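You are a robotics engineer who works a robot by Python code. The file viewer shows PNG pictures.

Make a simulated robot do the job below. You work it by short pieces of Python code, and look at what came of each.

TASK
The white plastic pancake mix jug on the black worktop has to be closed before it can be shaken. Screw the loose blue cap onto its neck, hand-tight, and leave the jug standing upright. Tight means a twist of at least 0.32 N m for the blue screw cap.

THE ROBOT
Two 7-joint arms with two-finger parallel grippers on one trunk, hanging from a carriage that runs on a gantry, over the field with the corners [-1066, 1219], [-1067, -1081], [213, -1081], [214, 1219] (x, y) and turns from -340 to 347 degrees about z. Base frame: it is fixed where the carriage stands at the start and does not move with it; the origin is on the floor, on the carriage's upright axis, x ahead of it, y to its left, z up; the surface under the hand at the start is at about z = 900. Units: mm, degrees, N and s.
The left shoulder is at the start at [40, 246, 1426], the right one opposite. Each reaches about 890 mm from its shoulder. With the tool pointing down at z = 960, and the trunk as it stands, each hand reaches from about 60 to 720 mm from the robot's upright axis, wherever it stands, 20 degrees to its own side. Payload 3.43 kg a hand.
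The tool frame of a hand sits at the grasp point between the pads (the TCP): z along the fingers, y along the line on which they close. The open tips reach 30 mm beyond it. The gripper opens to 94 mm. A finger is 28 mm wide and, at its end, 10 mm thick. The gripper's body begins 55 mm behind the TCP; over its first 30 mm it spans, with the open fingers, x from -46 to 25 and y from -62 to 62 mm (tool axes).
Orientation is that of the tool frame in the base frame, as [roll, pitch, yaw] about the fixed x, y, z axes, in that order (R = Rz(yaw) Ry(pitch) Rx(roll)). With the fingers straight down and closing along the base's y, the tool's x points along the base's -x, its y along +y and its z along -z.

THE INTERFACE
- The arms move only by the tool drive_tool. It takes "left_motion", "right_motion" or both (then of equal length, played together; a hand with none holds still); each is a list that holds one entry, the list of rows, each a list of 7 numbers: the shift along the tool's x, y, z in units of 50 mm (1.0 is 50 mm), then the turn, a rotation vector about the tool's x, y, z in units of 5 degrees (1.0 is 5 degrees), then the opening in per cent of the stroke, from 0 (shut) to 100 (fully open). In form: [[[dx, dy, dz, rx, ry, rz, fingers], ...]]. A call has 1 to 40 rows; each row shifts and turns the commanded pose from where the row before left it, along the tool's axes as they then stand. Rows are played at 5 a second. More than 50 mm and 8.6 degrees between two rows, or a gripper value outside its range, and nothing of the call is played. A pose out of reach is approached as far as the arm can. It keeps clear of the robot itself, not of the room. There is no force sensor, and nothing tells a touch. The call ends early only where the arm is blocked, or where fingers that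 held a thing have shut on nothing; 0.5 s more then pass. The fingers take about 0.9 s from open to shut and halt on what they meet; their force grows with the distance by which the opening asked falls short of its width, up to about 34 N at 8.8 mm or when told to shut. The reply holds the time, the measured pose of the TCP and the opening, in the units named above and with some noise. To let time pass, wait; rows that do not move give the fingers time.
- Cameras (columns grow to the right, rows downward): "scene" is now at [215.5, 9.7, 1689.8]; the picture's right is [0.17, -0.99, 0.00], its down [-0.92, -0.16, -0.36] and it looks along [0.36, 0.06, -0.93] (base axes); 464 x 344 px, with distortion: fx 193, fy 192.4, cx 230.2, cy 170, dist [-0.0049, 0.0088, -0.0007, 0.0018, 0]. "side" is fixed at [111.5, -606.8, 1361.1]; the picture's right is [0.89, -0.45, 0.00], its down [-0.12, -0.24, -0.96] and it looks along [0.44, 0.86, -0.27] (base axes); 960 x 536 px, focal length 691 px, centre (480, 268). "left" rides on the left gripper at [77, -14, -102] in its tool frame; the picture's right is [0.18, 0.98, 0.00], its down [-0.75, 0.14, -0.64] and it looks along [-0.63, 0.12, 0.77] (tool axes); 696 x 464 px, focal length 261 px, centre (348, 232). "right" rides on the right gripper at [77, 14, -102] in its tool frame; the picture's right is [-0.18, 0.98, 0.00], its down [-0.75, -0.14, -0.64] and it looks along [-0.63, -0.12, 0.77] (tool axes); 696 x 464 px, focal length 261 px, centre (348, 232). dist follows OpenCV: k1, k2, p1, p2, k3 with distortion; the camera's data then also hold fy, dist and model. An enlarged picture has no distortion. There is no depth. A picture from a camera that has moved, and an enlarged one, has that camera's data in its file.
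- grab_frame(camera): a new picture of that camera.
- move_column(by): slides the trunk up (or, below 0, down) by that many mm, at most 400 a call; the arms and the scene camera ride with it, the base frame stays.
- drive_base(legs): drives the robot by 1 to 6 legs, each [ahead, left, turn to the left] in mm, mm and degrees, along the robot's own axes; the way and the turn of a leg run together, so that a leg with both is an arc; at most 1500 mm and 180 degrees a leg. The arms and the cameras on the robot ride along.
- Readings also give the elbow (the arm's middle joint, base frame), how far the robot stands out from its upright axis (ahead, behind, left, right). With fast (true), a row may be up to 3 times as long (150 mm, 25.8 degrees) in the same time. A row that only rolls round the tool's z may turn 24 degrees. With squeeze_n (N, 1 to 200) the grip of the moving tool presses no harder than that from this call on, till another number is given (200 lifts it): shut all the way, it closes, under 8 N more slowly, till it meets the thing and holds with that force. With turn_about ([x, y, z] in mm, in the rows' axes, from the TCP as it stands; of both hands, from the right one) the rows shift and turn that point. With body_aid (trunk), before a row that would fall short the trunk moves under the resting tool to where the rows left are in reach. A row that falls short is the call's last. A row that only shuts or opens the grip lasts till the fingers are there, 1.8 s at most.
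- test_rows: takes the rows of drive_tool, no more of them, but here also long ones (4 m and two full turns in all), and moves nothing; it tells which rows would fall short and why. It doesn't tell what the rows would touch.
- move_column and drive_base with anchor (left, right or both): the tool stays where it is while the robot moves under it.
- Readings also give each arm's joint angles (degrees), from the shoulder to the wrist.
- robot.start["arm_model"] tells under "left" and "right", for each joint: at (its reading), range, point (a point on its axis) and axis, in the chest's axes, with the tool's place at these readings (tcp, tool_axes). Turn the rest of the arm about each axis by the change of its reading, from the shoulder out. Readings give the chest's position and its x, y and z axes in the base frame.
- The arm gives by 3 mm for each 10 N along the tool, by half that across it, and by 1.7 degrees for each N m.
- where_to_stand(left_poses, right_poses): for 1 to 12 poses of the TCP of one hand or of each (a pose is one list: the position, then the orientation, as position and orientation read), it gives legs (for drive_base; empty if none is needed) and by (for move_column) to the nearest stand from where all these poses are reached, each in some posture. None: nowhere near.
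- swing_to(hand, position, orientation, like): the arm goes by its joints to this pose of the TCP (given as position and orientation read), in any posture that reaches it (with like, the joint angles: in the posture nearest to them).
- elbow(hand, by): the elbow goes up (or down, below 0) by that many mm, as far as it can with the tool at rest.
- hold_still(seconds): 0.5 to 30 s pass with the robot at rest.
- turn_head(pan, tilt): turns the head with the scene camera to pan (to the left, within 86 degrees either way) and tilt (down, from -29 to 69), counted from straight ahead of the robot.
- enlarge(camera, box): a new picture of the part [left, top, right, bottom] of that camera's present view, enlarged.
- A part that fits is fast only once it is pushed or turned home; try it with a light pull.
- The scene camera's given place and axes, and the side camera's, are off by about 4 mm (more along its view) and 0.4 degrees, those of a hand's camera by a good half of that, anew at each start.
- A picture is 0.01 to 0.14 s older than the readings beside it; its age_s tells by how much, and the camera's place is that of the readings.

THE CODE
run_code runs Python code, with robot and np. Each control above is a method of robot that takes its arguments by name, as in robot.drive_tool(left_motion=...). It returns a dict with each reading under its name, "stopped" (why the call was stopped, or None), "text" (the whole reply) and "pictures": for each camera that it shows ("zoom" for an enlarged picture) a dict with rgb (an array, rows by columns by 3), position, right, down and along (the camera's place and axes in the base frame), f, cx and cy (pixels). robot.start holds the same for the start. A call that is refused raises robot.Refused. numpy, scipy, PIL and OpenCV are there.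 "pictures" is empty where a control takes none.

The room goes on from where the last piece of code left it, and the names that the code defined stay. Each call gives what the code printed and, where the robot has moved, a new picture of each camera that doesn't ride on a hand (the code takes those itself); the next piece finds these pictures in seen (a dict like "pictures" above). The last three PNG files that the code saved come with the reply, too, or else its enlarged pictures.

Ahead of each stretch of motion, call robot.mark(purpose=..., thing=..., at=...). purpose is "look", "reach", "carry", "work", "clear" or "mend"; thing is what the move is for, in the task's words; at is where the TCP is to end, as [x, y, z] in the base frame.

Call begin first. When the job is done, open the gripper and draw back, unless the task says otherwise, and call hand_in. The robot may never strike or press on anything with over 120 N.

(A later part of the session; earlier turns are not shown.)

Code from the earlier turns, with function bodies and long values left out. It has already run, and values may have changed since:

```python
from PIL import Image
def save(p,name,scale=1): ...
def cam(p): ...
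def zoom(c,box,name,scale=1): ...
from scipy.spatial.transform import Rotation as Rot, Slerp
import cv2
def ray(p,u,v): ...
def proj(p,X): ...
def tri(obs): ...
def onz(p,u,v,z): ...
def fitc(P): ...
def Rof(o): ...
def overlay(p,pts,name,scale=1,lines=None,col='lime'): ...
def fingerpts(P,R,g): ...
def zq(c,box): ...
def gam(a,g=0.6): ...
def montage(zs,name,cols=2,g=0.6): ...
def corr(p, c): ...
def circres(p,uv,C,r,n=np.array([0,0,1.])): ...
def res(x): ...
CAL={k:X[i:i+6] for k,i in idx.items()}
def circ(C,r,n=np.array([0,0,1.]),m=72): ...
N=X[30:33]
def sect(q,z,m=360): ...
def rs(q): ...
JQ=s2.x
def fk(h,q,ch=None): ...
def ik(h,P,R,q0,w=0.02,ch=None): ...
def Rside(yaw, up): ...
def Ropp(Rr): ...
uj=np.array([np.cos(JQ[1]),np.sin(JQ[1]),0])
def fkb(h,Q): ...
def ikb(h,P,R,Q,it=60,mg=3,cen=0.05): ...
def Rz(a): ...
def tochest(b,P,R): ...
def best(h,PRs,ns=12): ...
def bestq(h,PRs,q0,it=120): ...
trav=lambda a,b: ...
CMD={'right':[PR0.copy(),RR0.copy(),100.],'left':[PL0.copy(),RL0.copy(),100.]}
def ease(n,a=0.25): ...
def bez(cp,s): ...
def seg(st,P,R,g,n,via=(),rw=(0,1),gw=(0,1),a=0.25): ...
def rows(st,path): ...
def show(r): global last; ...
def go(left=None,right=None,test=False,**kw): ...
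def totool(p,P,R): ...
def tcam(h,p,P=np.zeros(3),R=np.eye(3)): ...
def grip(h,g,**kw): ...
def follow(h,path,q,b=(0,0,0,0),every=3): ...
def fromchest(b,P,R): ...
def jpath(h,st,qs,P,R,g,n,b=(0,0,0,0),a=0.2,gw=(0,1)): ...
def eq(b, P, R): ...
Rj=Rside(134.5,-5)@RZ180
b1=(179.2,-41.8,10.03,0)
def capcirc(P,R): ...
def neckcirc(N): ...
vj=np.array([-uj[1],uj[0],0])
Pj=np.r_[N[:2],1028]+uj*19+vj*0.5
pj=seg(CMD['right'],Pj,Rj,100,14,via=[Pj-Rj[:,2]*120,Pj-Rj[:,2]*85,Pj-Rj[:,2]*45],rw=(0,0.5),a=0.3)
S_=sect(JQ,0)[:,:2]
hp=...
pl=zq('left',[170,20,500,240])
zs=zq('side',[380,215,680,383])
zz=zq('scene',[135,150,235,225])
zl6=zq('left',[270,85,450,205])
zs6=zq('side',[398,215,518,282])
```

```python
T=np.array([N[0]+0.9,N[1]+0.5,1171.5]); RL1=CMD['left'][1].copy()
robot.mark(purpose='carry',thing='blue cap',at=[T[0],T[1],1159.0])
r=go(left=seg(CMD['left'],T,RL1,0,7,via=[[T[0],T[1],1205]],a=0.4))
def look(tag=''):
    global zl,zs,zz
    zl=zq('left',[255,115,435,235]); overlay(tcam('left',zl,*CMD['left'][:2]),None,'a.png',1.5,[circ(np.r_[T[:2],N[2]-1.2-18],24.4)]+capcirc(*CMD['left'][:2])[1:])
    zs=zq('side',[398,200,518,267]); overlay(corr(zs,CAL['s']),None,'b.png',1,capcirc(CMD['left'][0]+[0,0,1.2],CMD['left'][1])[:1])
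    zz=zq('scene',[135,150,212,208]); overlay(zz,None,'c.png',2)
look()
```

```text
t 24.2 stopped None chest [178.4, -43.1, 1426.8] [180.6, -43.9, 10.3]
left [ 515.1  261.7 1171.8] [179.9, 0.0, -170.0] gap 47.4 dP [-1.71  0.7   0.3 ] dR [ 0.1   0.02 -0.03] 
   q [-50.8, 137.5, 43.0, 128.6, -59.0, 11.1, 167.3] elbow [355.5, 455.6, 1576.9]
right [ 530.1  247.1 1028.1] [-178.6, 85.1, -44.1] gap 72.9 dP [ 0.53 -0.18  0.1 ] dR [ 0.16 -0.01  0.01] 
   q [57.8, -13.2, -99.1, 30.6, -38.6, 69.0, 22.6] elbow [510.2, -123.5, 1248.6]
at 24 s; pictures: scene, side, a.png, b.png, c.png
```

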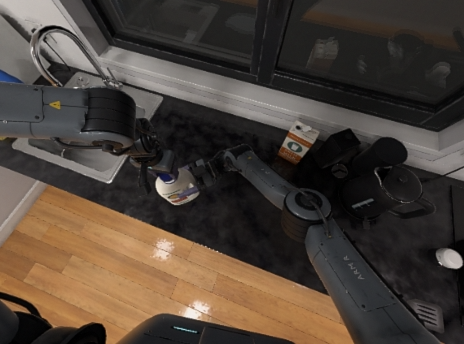

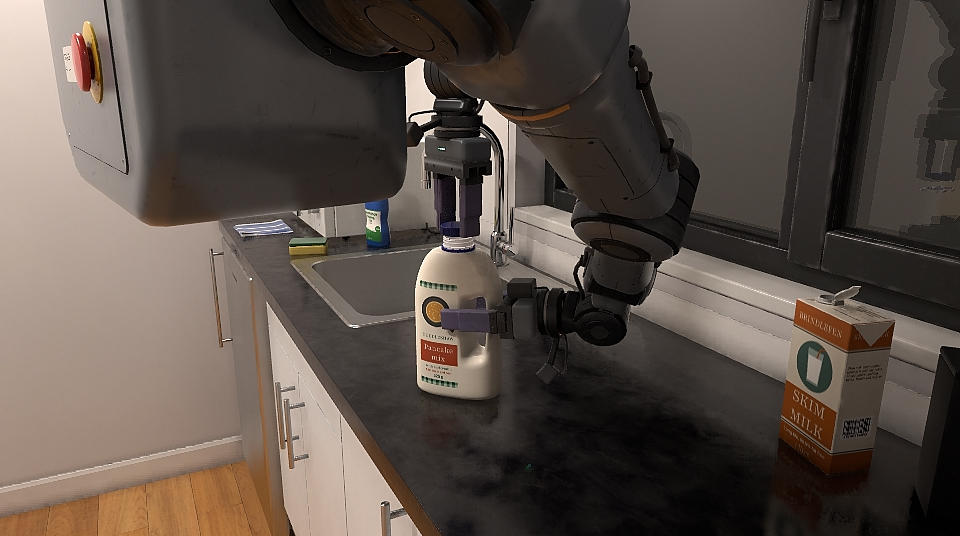

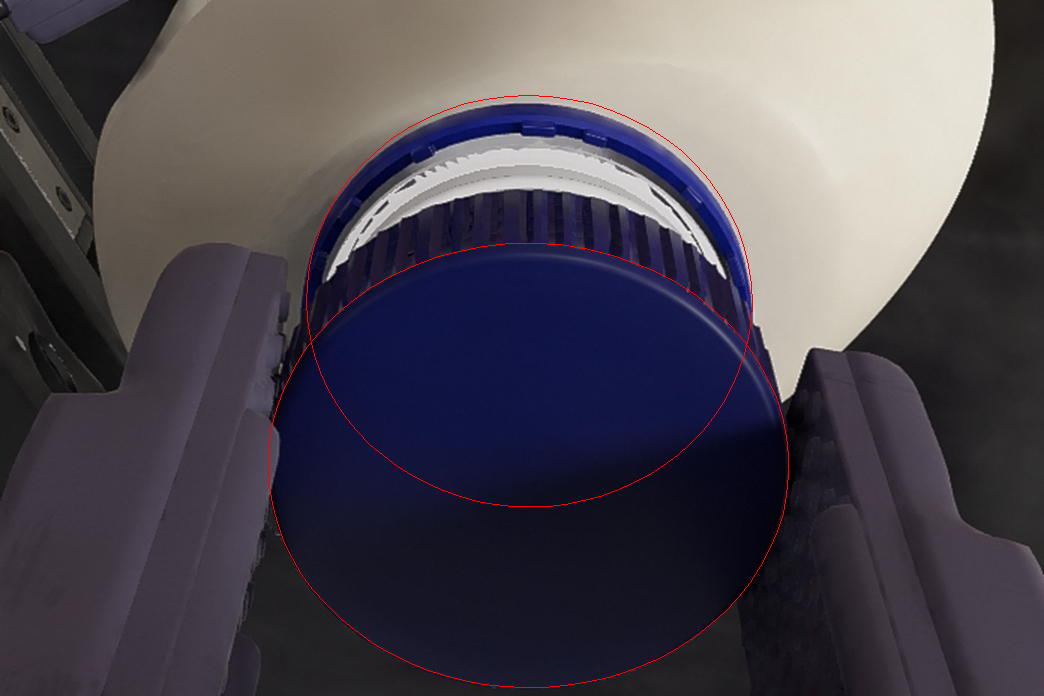

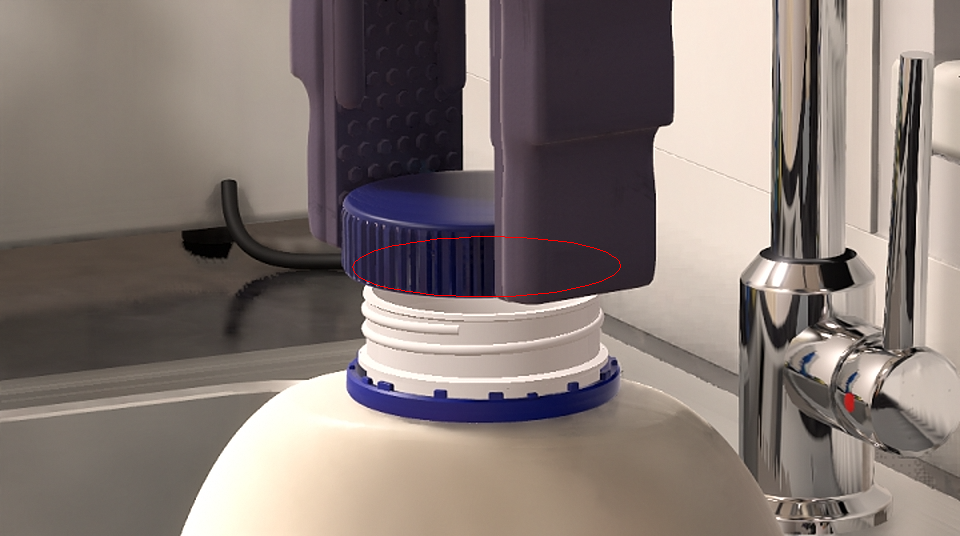

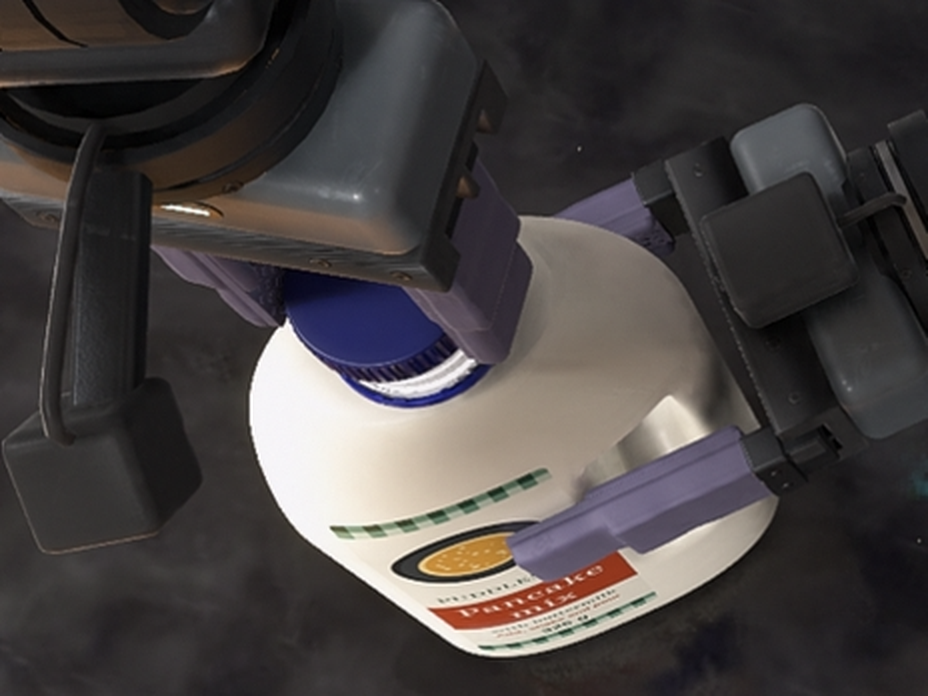

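```python
T=np.array([T[0]+0.9,T[1]+0.0,1159.5])
r=go(left=seg(CMD['left'],T,RL1,0,4,via=[[T[0],T[1],1170]],a=0.4))
look()
```

```text
t 25.2 stopped None chest [178.5, -42.9, 1427.1] [180.6, -43.9, 10.3]
left [ 516.7  261.3 1162.4] [179.9, -0.1, -170.0] gap 47.4 dP [-1.01  0.3   2.9 ] dR [ 0.08  0.12 -0.03] 
   q [-52.1, 138.0, 42.5, 128.0, -58.2, 10.0, 167.1] elbow [359.9, 455.3, 1571.4]
right [ 530.4  247.2 1028.1] [-179.8, 85.1, -45.2] gap 72.6 dP [ 0.83 -0.08  0.1 ] dR [0.08 0.06 0.1 ] 
   q [57.8, -13.2, -99.2, 30.5, -38.6, 69.0, 22.7] elbow [510.2, -123.5, 1248.6]
at 25 s; pictures: scene, side, a.png, b.png, c.png
```

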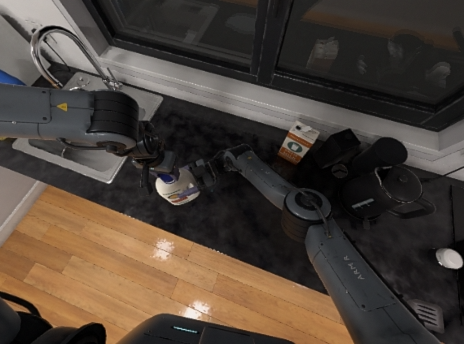

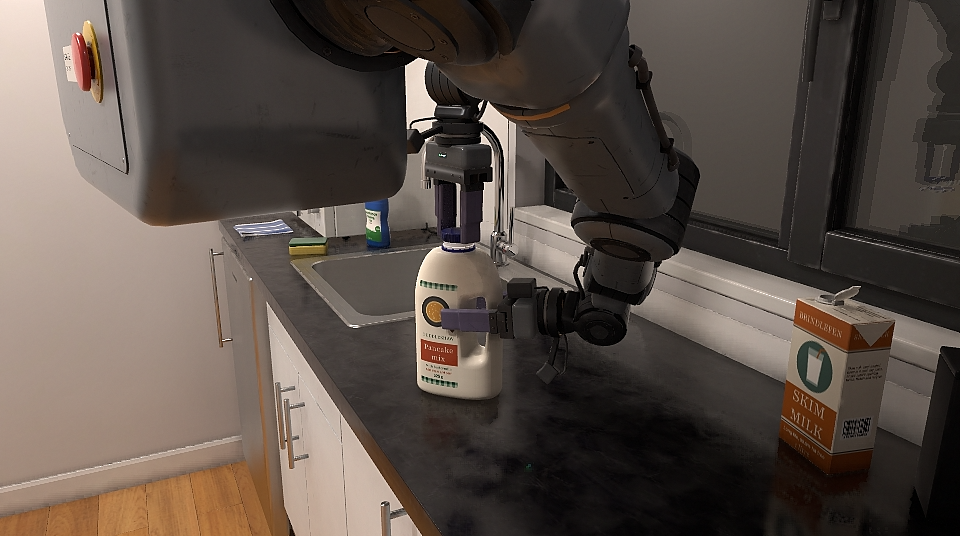

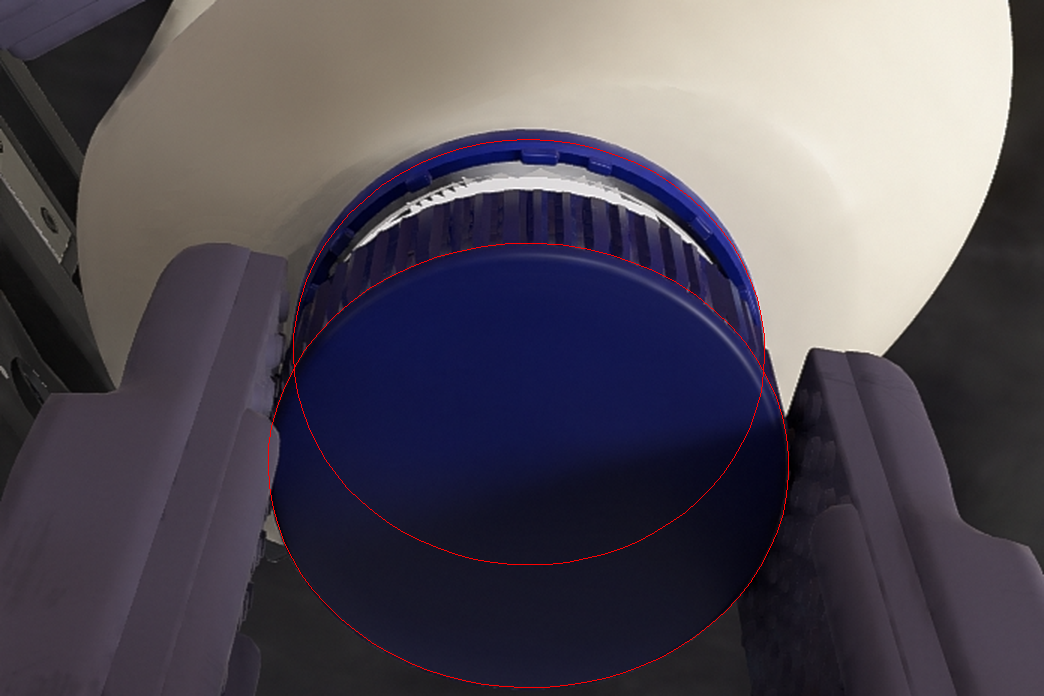

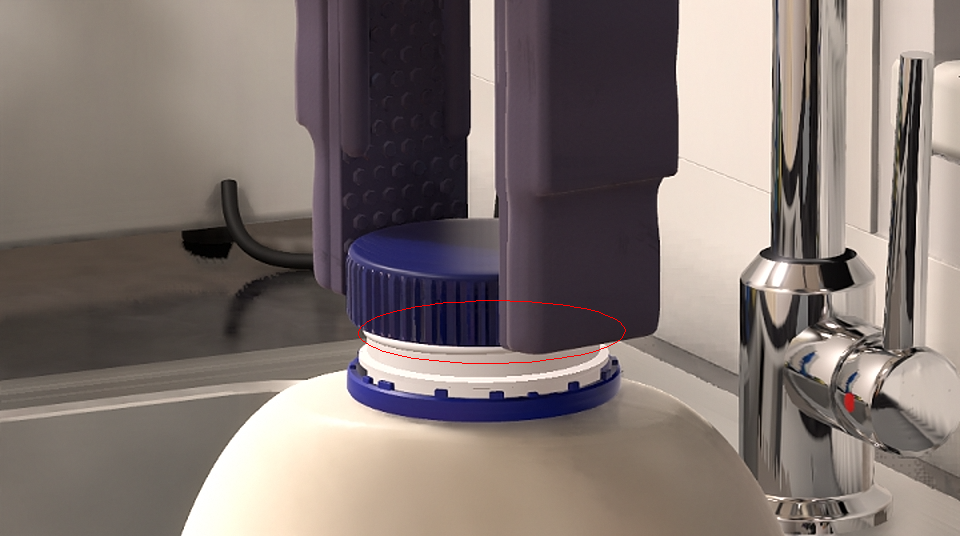

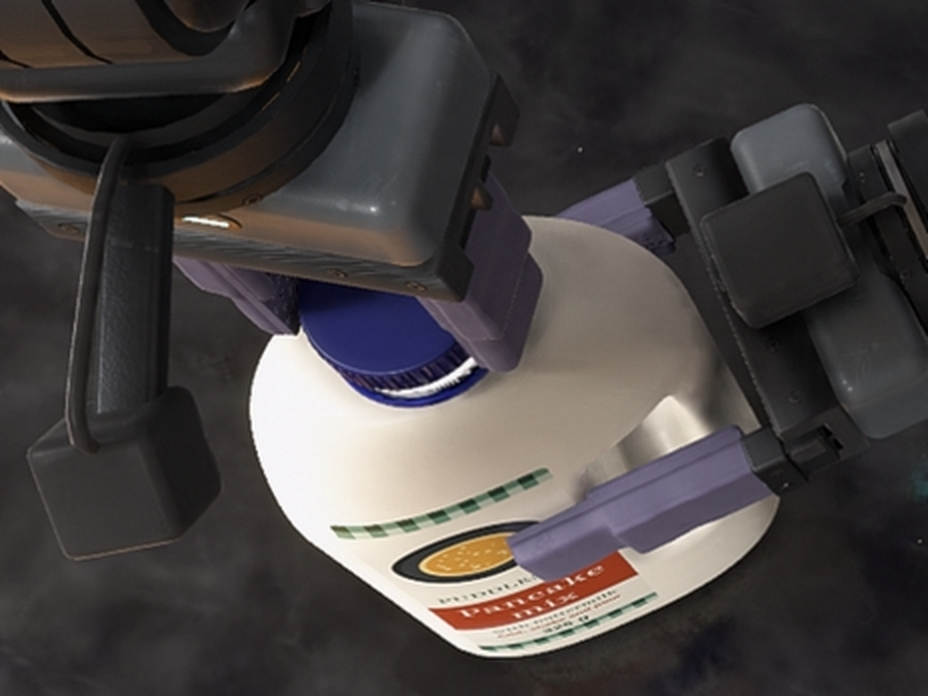

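```python
def twist(deg,dz,n,a=0.25,g=None):
    P,R,g0=CMD['left']; return [[P+[0,0,dz*s],R@Rz(deg*s),g0 if g is None else g] for s in ease(n,a)]
zl_a,zs_a=zl,zs
p=twist(180,-1.3,12); t=go(left=p,test=True)
assert t['text'].startswith('every')
robot.mark(purpose='work',thing='blue cap',at=[T[0],T[1],1156.0])
r=go(left=p); print([l for l in r['text'].split('\n') if 'allow' in l])
look()
```

```text
left 12 max step 0.132 18.2487
every row is in reach
t 28.1 stopped None chest [178.5, -43.0, 1426.8] [180.6, -43.9, 10.3]
left [ 516.1  262.5 1160.1] [179.8, 0.2, 10.5] gap 47.4 dP [-1.61  1.5   1.9 ] dR [-0.23  0.16  0.47] 
   q [-48.3, 141.2, 36.5, 128.2, -52.3, 11.1, -11.7] elbow [356.3, 439.7, 1590.4]
right [ 530.7  247.3 1028.3] [179.8, 85.1, -46.0] gap 72.6 dP [1.13 0.02 0.3 ] dR [ 0.06  0.08 -0.3 ] 
   q [57.8, -13.1, -99.0, 30.6, -38.8, 68.8, 22.6] elbow [510.2, -123.5, 1248.6]
["left joints allow a turn about the tool's z of: [160.0, -180.0]"]
at 28 s; pictures: scene, side, a.png, b.png, c.png
```

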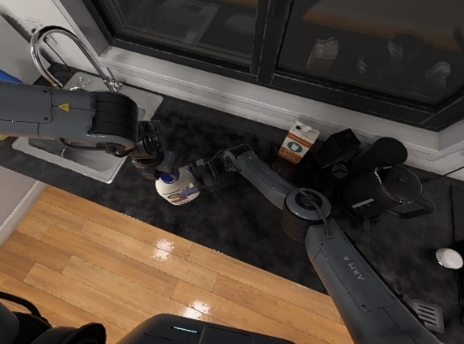

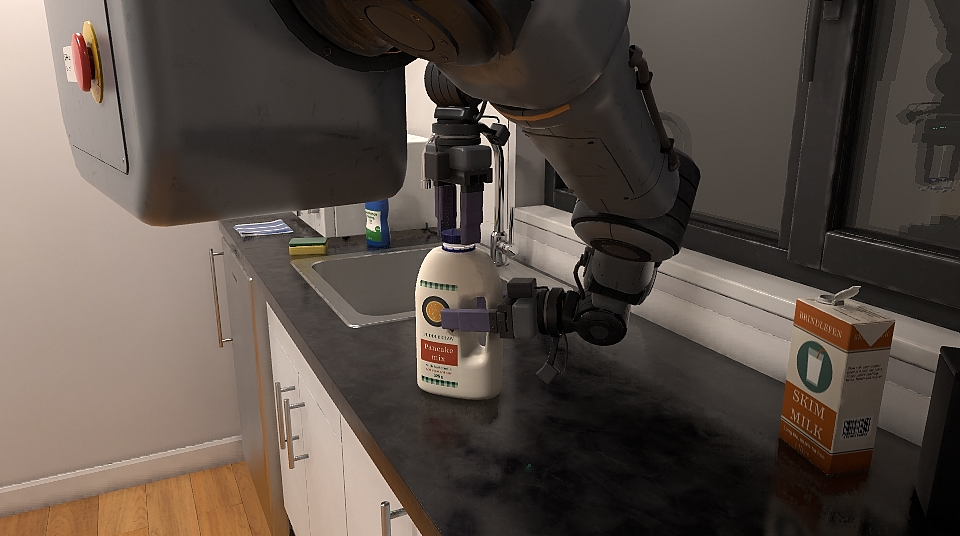

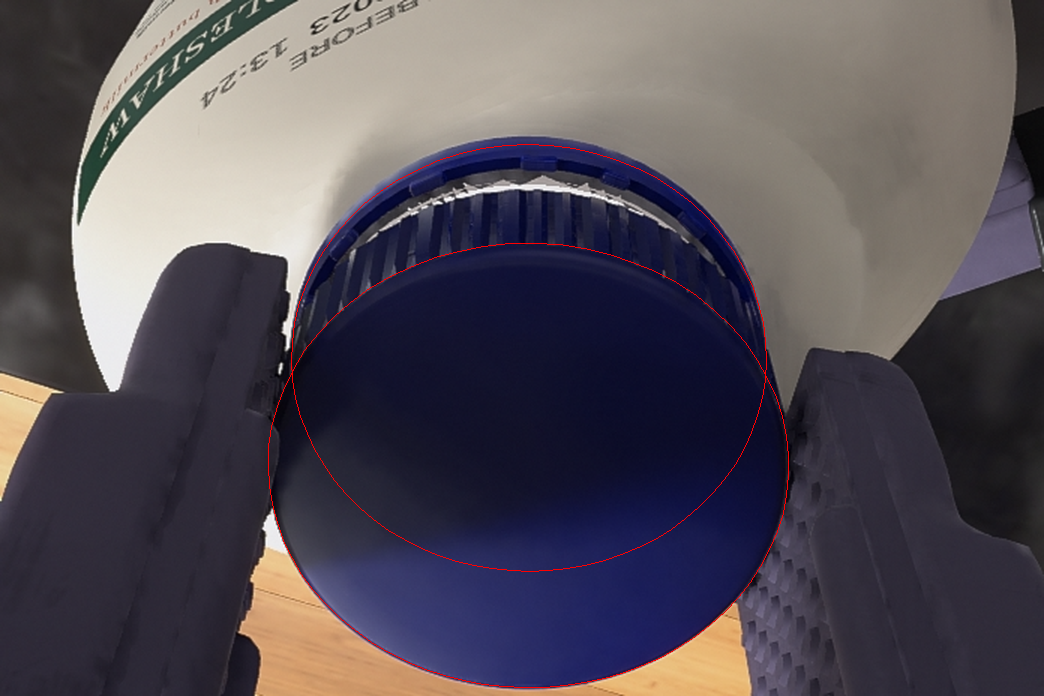

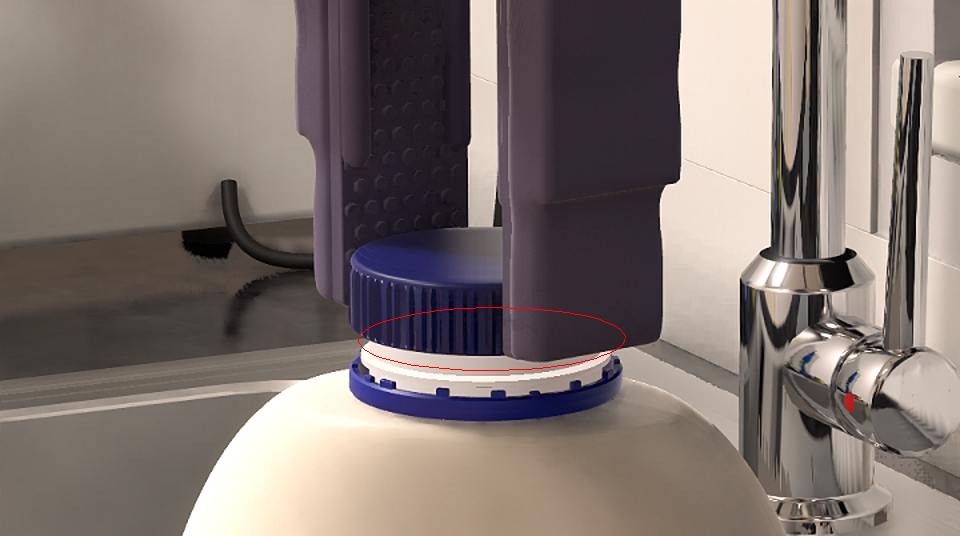

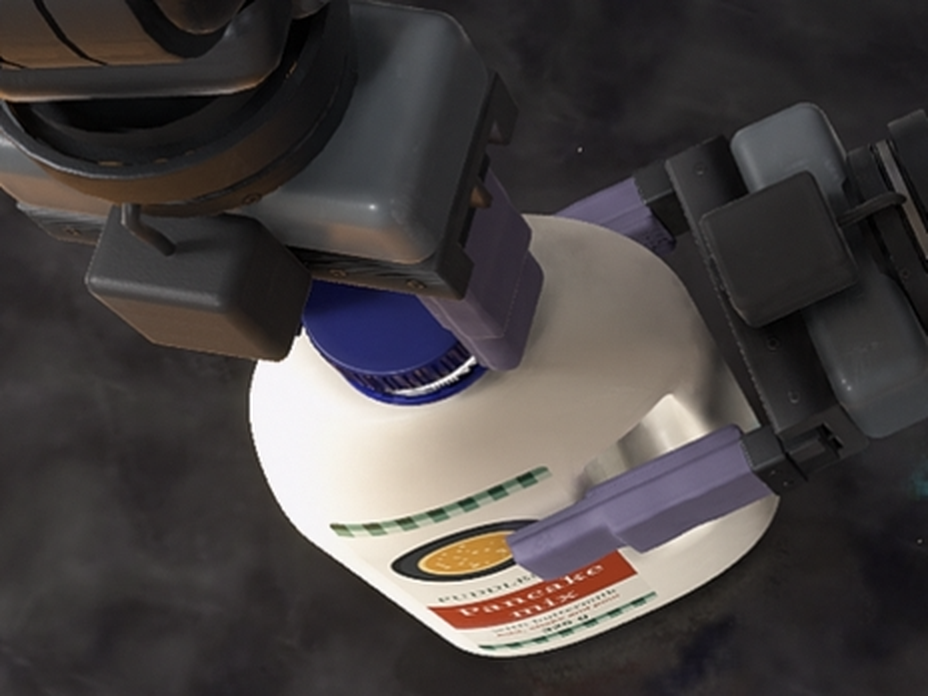

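```python
zl_b,zs_b=zl,zs
p=twist(152,-0.3,11); t=go(left=p,test=True)
assert t['text'].startswith('every')
r=go(left=p); print([l for l in r['text'].split('\n') if 'allow' in l])
look()
```

```text
left 11 max step 0.033 16.78705
every row is in reach
t 30.7 stopped None chest [178.6, -40.6, 1426.1] [180.6, -43.9, 10.3]
left [ 517.4  261.2 1159.9] [179.8, -0.1, -142.2] gap 47.4 dP [-0.31  0.2   2.  ] dR [ 0.1   0.2  -0.23] 
   q [-48.0, 142.1, 35.9, 128.2, -51.7, 11.2, -163.9] elbow [361.0, 439.9, 1593.2]
right [ 530.5  247.3 1028.2] [-178.7, 85.0, -44.4] gap 72.6 dP [0.93 0.02 0.2 ] dR [ 0.08 -0.08 -0.2 ] 
   q [57.9, -12.9, -98.8, 31.0, -38.9, 68.5, 22.5] elbow [508.3, -126.5, 1251.5]
["left joints allow a turn about the tool's z of: [10.0, -340.0]"]
at 31 s; pictures: scene, side, a.png, b.png, c.png
```

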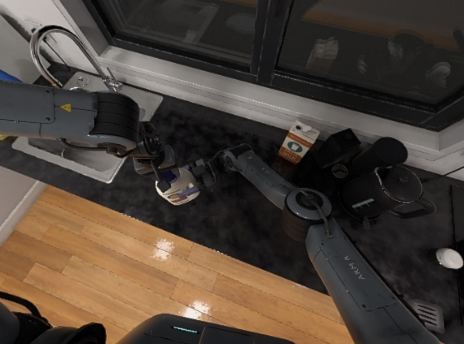

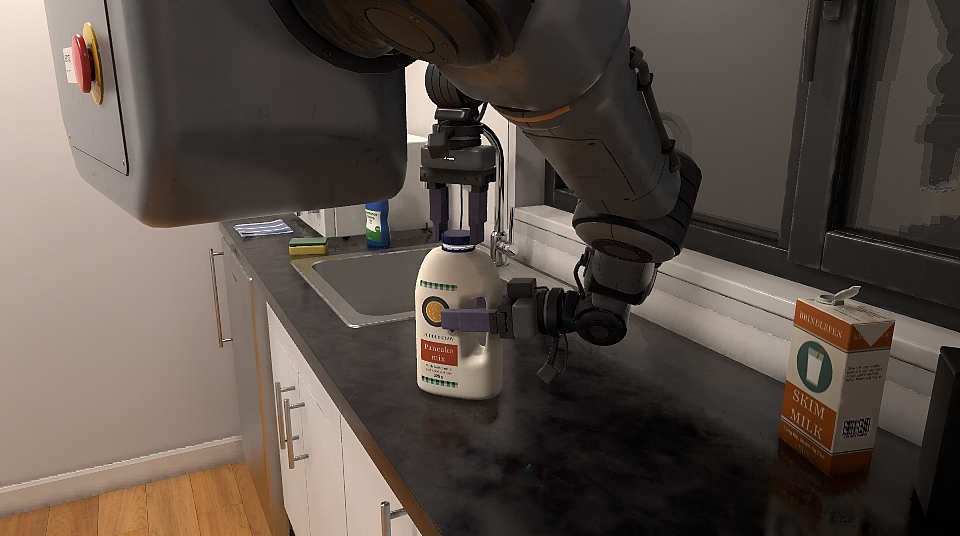

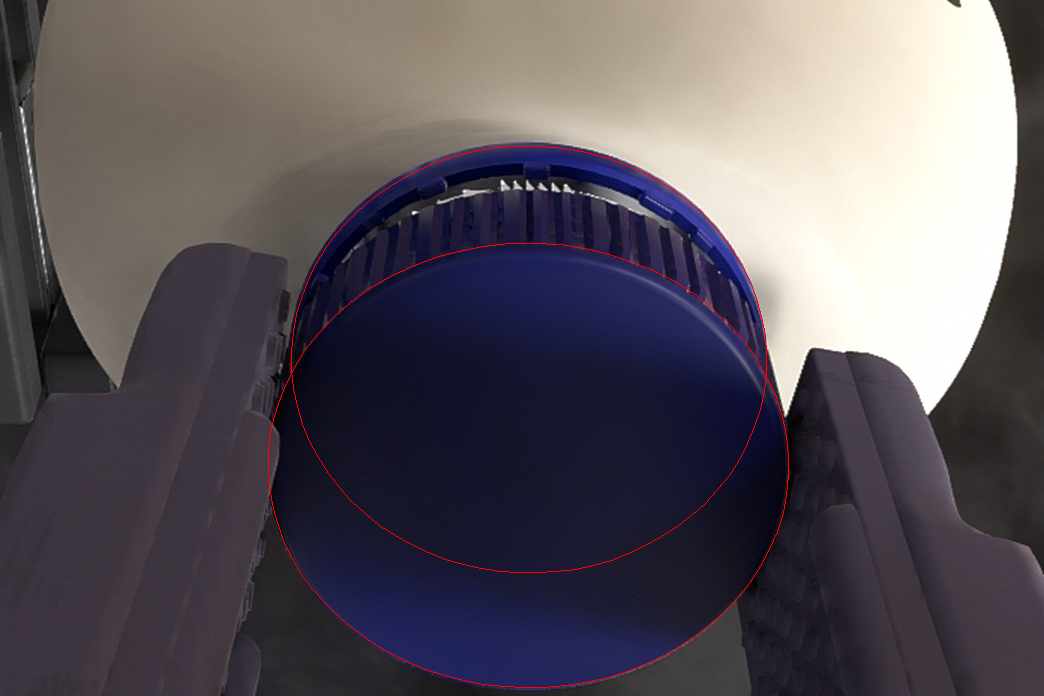

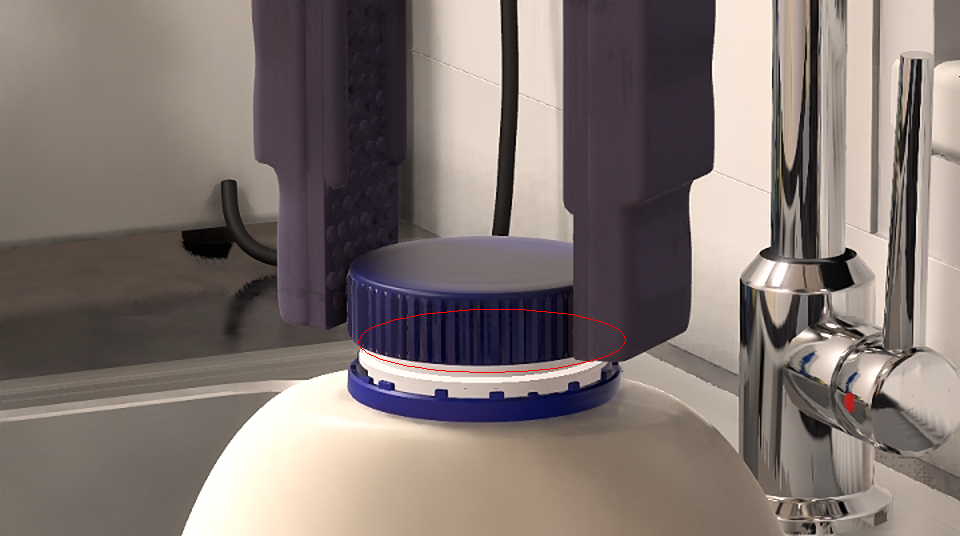

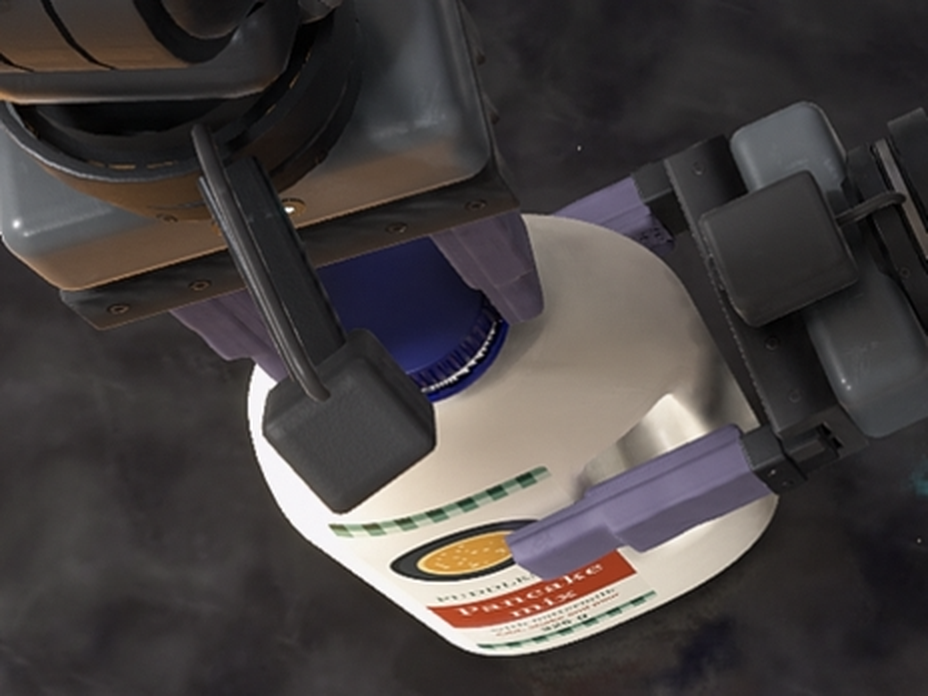

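```python
zl_c,zs_c=zl,zs
r=grip('left',64)
assert r['left_finger_gap']>55
p=twist(-330,1.8,17,a=0.15); t=go(left=p,test=True)
assert t['text'].startswith('every')
r=go(left=p)
r=grip('left',0,squeeze_n=20)
look()
```

```text
t 31.4 stopped None chest [178.6, -40.6, 1426.0] [178.9, -41.4, 10.0]
left [ 517.   261.1 1158.3] [179.8, -0.1, -142.3] gap 60.2 dP [-0.71  0.1   0.4 ] dR [ 0.1   0.2  -0.33] 
   q [-48.1, 142.1, 35.8, 128.1, -51.6, 11.1, -164.0] elbow [362.2, 438.3, 1590.5]
right [ 530.4  247.2 1028.2] [-178.3, 85.0, -43.9] gap 72.6 dP [ 0.83 -0.08  0.2 ] dR [ 0.11 -0.1  -0.09] 
   q [57.9, -13.0, -98.9, 30.9, -38.9, 68.6, 22.5] elbow [508.3, -126.5, 1251.5]
left 17 max step 0.11850000000000001 21.70855
every row is in reach
t 35.2 stopped None chest [178.5, -40.7, 1426.0] [178.8, -41.4, 10.0]
left [ 517.2  261.5 1159.8] [179.8, -0.1, -171.9] gap 60.2 dP [-0.51  0.5   0.1 ] dR [0.18 0.13 0.07] 
   q [-58.0, 134.2, 50.3, 127.4, -64.9, 8.2, 163.7] elbow [357.7, 469.7, 1541.4]
right [ 530.2  247.2 1028.1] [-178.5, 85.2, -44.0] gap 72.6 dP [ 0.63 -0.08  0.1 ] dR [0.23 0.05 0.01] 
   q [57.9, -13.0, -98.9, 30.9, -38.8, 68.7, 22.5] elbow [508.3, -126.5, 1251.5]
t 36.3 stopped None chest [178.6, -40.7, 1426.0] [178.8, -41.4, 10.0]
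left [ 517.2  261.4 1159.8] [179.8, -0.1, -171.9] gap 47.4 dP [-0.51  0.4   0.1 ] dR [0.18 0.13 0.07] 
   q [-58.0, 134.2, 50.2, 127.4, -64.8, 8.2, 163.8] elbow [357.7, 469.7, 1541.4]
right [ 530.2  247.1 1028.1] [-178.5, 85.2, -44.1] gap 72.6 dP [ 0.63 -0.18  0.1 ] dR [ 0.23  0.05 -0.09] 
   q [57.9, -13.0, -98.9, 30.8, -38.8, 68.7, 22.5] elbow [508.3, -126.5, 1251.5]
at 36 s; pictures: scene, side, a.png, b.png, c.png
```

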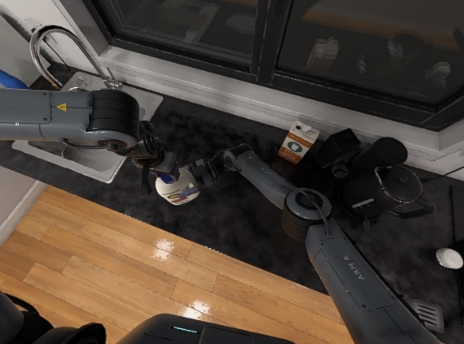

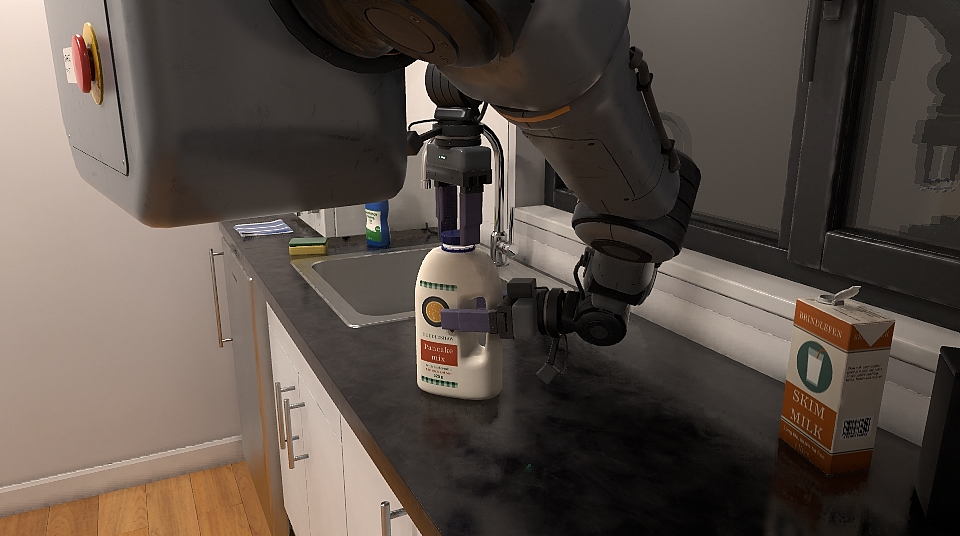

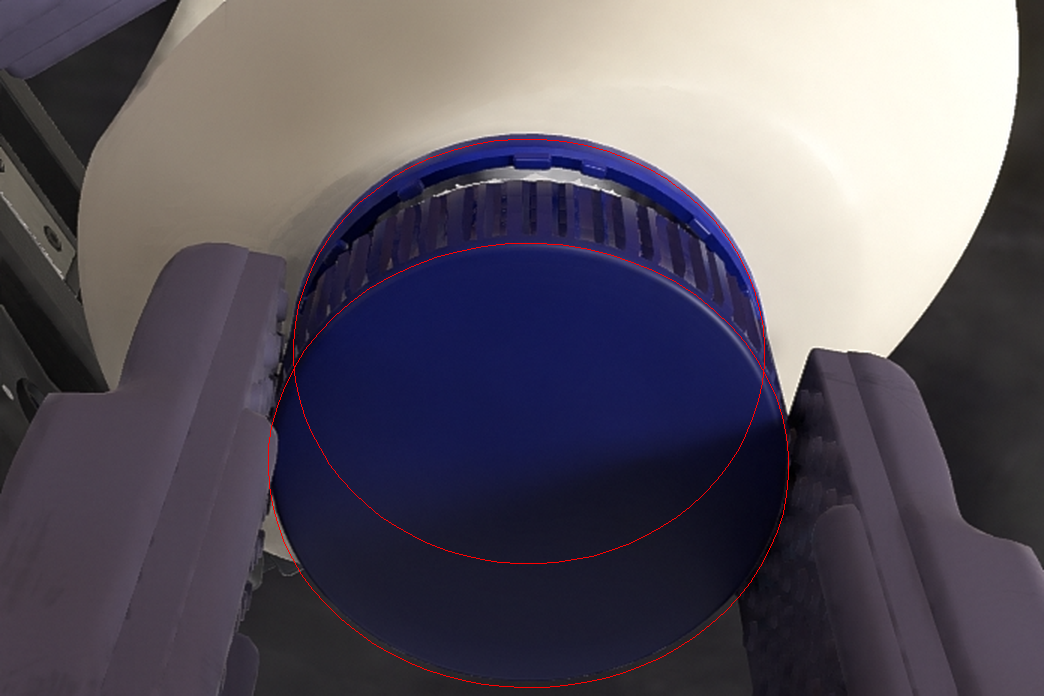

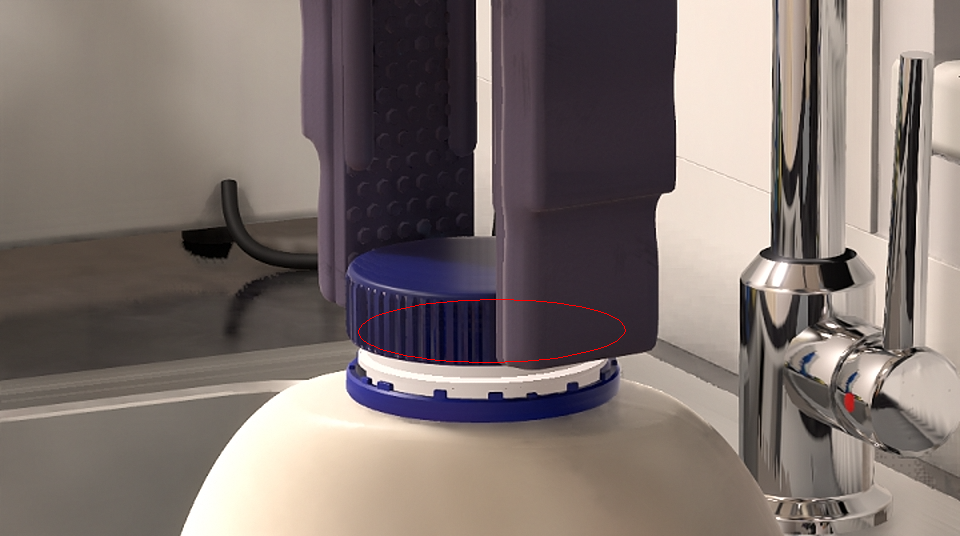

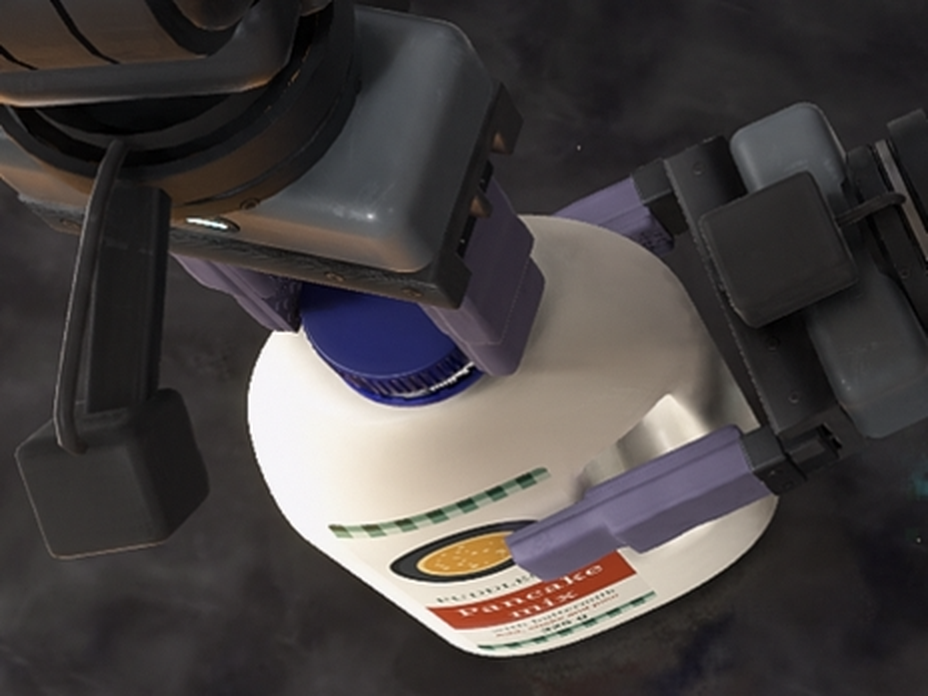

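```python
cc=np.array([0.6,0,0])
def twist(deg,dz,n,a=0.25):
    P,R,g0=CMD['left']; C0=P+R@cc
    return [[C0-R@Rz(deg*s)@cc+[0,0,dz*s],R@Rz(deg*s),g0] for s in ease(n,a)]
def lag(h): return np.degrees(Rot.from_matrix(Rof(last[h+'_orientation'])@CMD[h][1].T).as_rotvec())[2]
def unwrap(z):
    c=tcam('left',z); A=np.radians(np.linspace(-50,50,1001)); out=[]
    for zz_ in np.linspace(33,19,60):
        uv=proj(c,np.c_[cc[0]+24*np.cos(A),24*np.sin(A),np.full(len(A),zz_)]).astype(np.float32)
        out.append(cv2.remap(z['rgb'],uv[None,:,0],uv[None,:,1],cv2.INTER_LINEAR)[0])
    return np.array(out)
def rimrow(z):
    a=z['rgb'][340:400,455:490,0].astype(float).mean(1); k=np.argmax(a>110); return 340+k-(a[k]-110)/(a[k]-a[k-1])
print([round(rimrow(z),1) for z in (zs_a,zs_b,zs_c,zs)])
UW=[unwrap(zl)]; tot=0; HIST=[(0,zl,zs)]
for deg,n in ((120,10),(60,6),(50,5),(45,5)):
    r=go(left=twist(deg,-3.7*deg/360,n)); tot+=deg
    look(); UW.append(unwrap(zl)); HIST.append((tot,zl,zs))
    print('>>>',tot,'lag',round(lag('left'),2),round(lag('right'),2),'rim',round(rimrow(zs),1))
    if r['stopped'] or lag('right')<-0.5 or lag('left')>0.9: break
Image.fromarray(gam(np.vstack(UW),0.5)).save('c.png')
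```

```text
[np.float64(346.3), np.float64(355.4), np.float64(365.1), np.float64(365.5)]
t 38.7 stopped None chest [180.3, -41.7, 1425.3] [178.8, -41.4, 10.0]
left [ 515.5  261.3 1160.1] [179.8, -0.3, 68.9] gap 47.4 dP [-1.39  0.94  1.63] dR [ 0.21 -0.3   0.87] 
   q [-52.6, 138.0, 42.4, 128.1, -58.0, 9.0, 46.0] elbow [358.8, 454.0, 1566.6]
right [ 530.7  247.5 1028.1] [-176.8, 85.3, -43.2] gap 72.6 dP [1.13 0.22 0.1 ] dR [ 0.4   0.03 -0.89] 
   q [57.4, -12.3, -97.5, 31.8, -39.3, 67.2, 21.9] elbow [510.4, -128.4, 1245.7]
>>> 120 lag 0.87 -0.89 rim 371.4
at 39 s; pictures: scene, side, a.png, b.png, c.png
```

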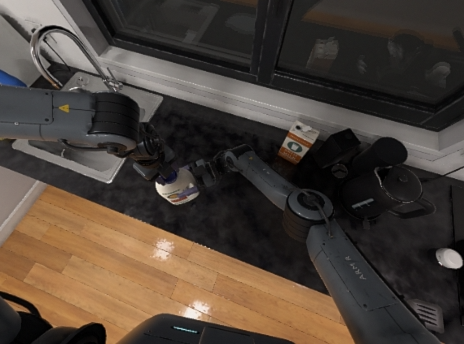

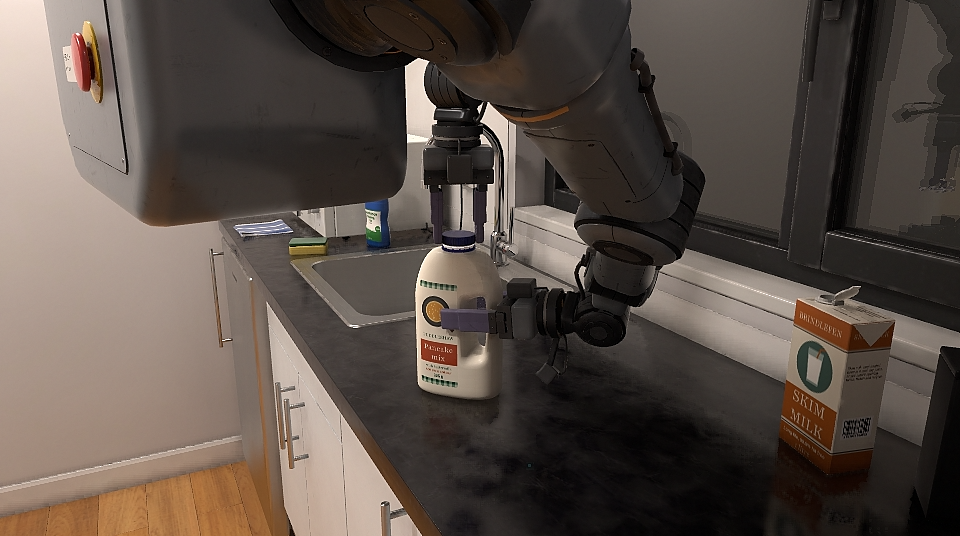

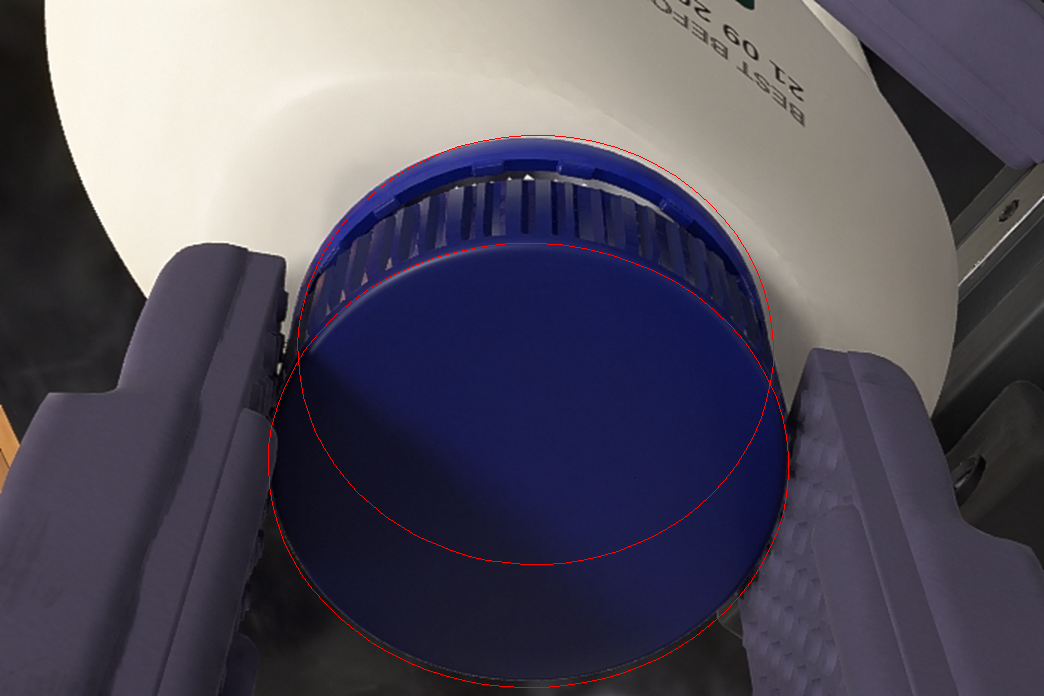

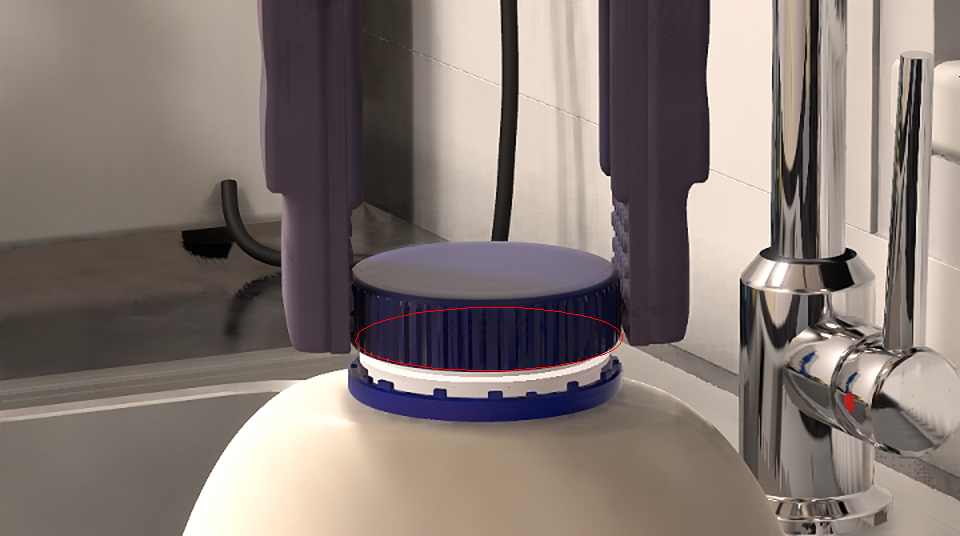

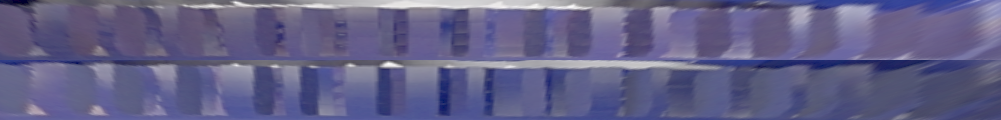

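```python
zs_d=zs
r=go(left=twist(15,-0.05,4,a=0.3)); tot+=15
look(); UW.append(unwrap(zl)); HIST.append((tot,zl,zs))
print('>>>',tot,'lag',round(lag('left'),2),round(lag('right'),2),'rim',round(rimrow(zs),1))
Image.fromarray(gam(np.vstack(UW),0.5)).save('c.png')
Image.fromarray(gam(np.vstack([z['rgb'][230:430,300:680] for z in (zs_d,zs)]),0.6)).resize((1140,1200),Image.LANCZOS).save('b.png')
```

```text
t 39.7 stopped None chest [180.3, -41.6, 1425.4] [178.8, -41.4, 10.0]
left [ 515.   260.9 1160.1] [179.7, -0.1, 54.0] gap 47.8 dP [-1.75  0.47  1.68] dR [-0.1  -0.3   0.97] 
   q [-51.6, 138.6, 41.0, 128.3, -56.6, 9.4, 31.4] elbow [363.0, 452.3, 1572.1]
right [ 530.1  248.1 1028.4] [-178.5, 85.2, -45.0] gap 72.6 dP [0.53 0.82 0.4 ] dR [ 0.23  0.05 -0.99] 
   q [57.4, -12.3, -97.5, 31.8, -39.3, 67.1, 22.0] elbow [510.4, -128.4, 1245.7]
>>> 135 lag 0.97 -0.99 rim 370.5
at 40 s; pictures: scene, side, a.png, c.png, b.png
```

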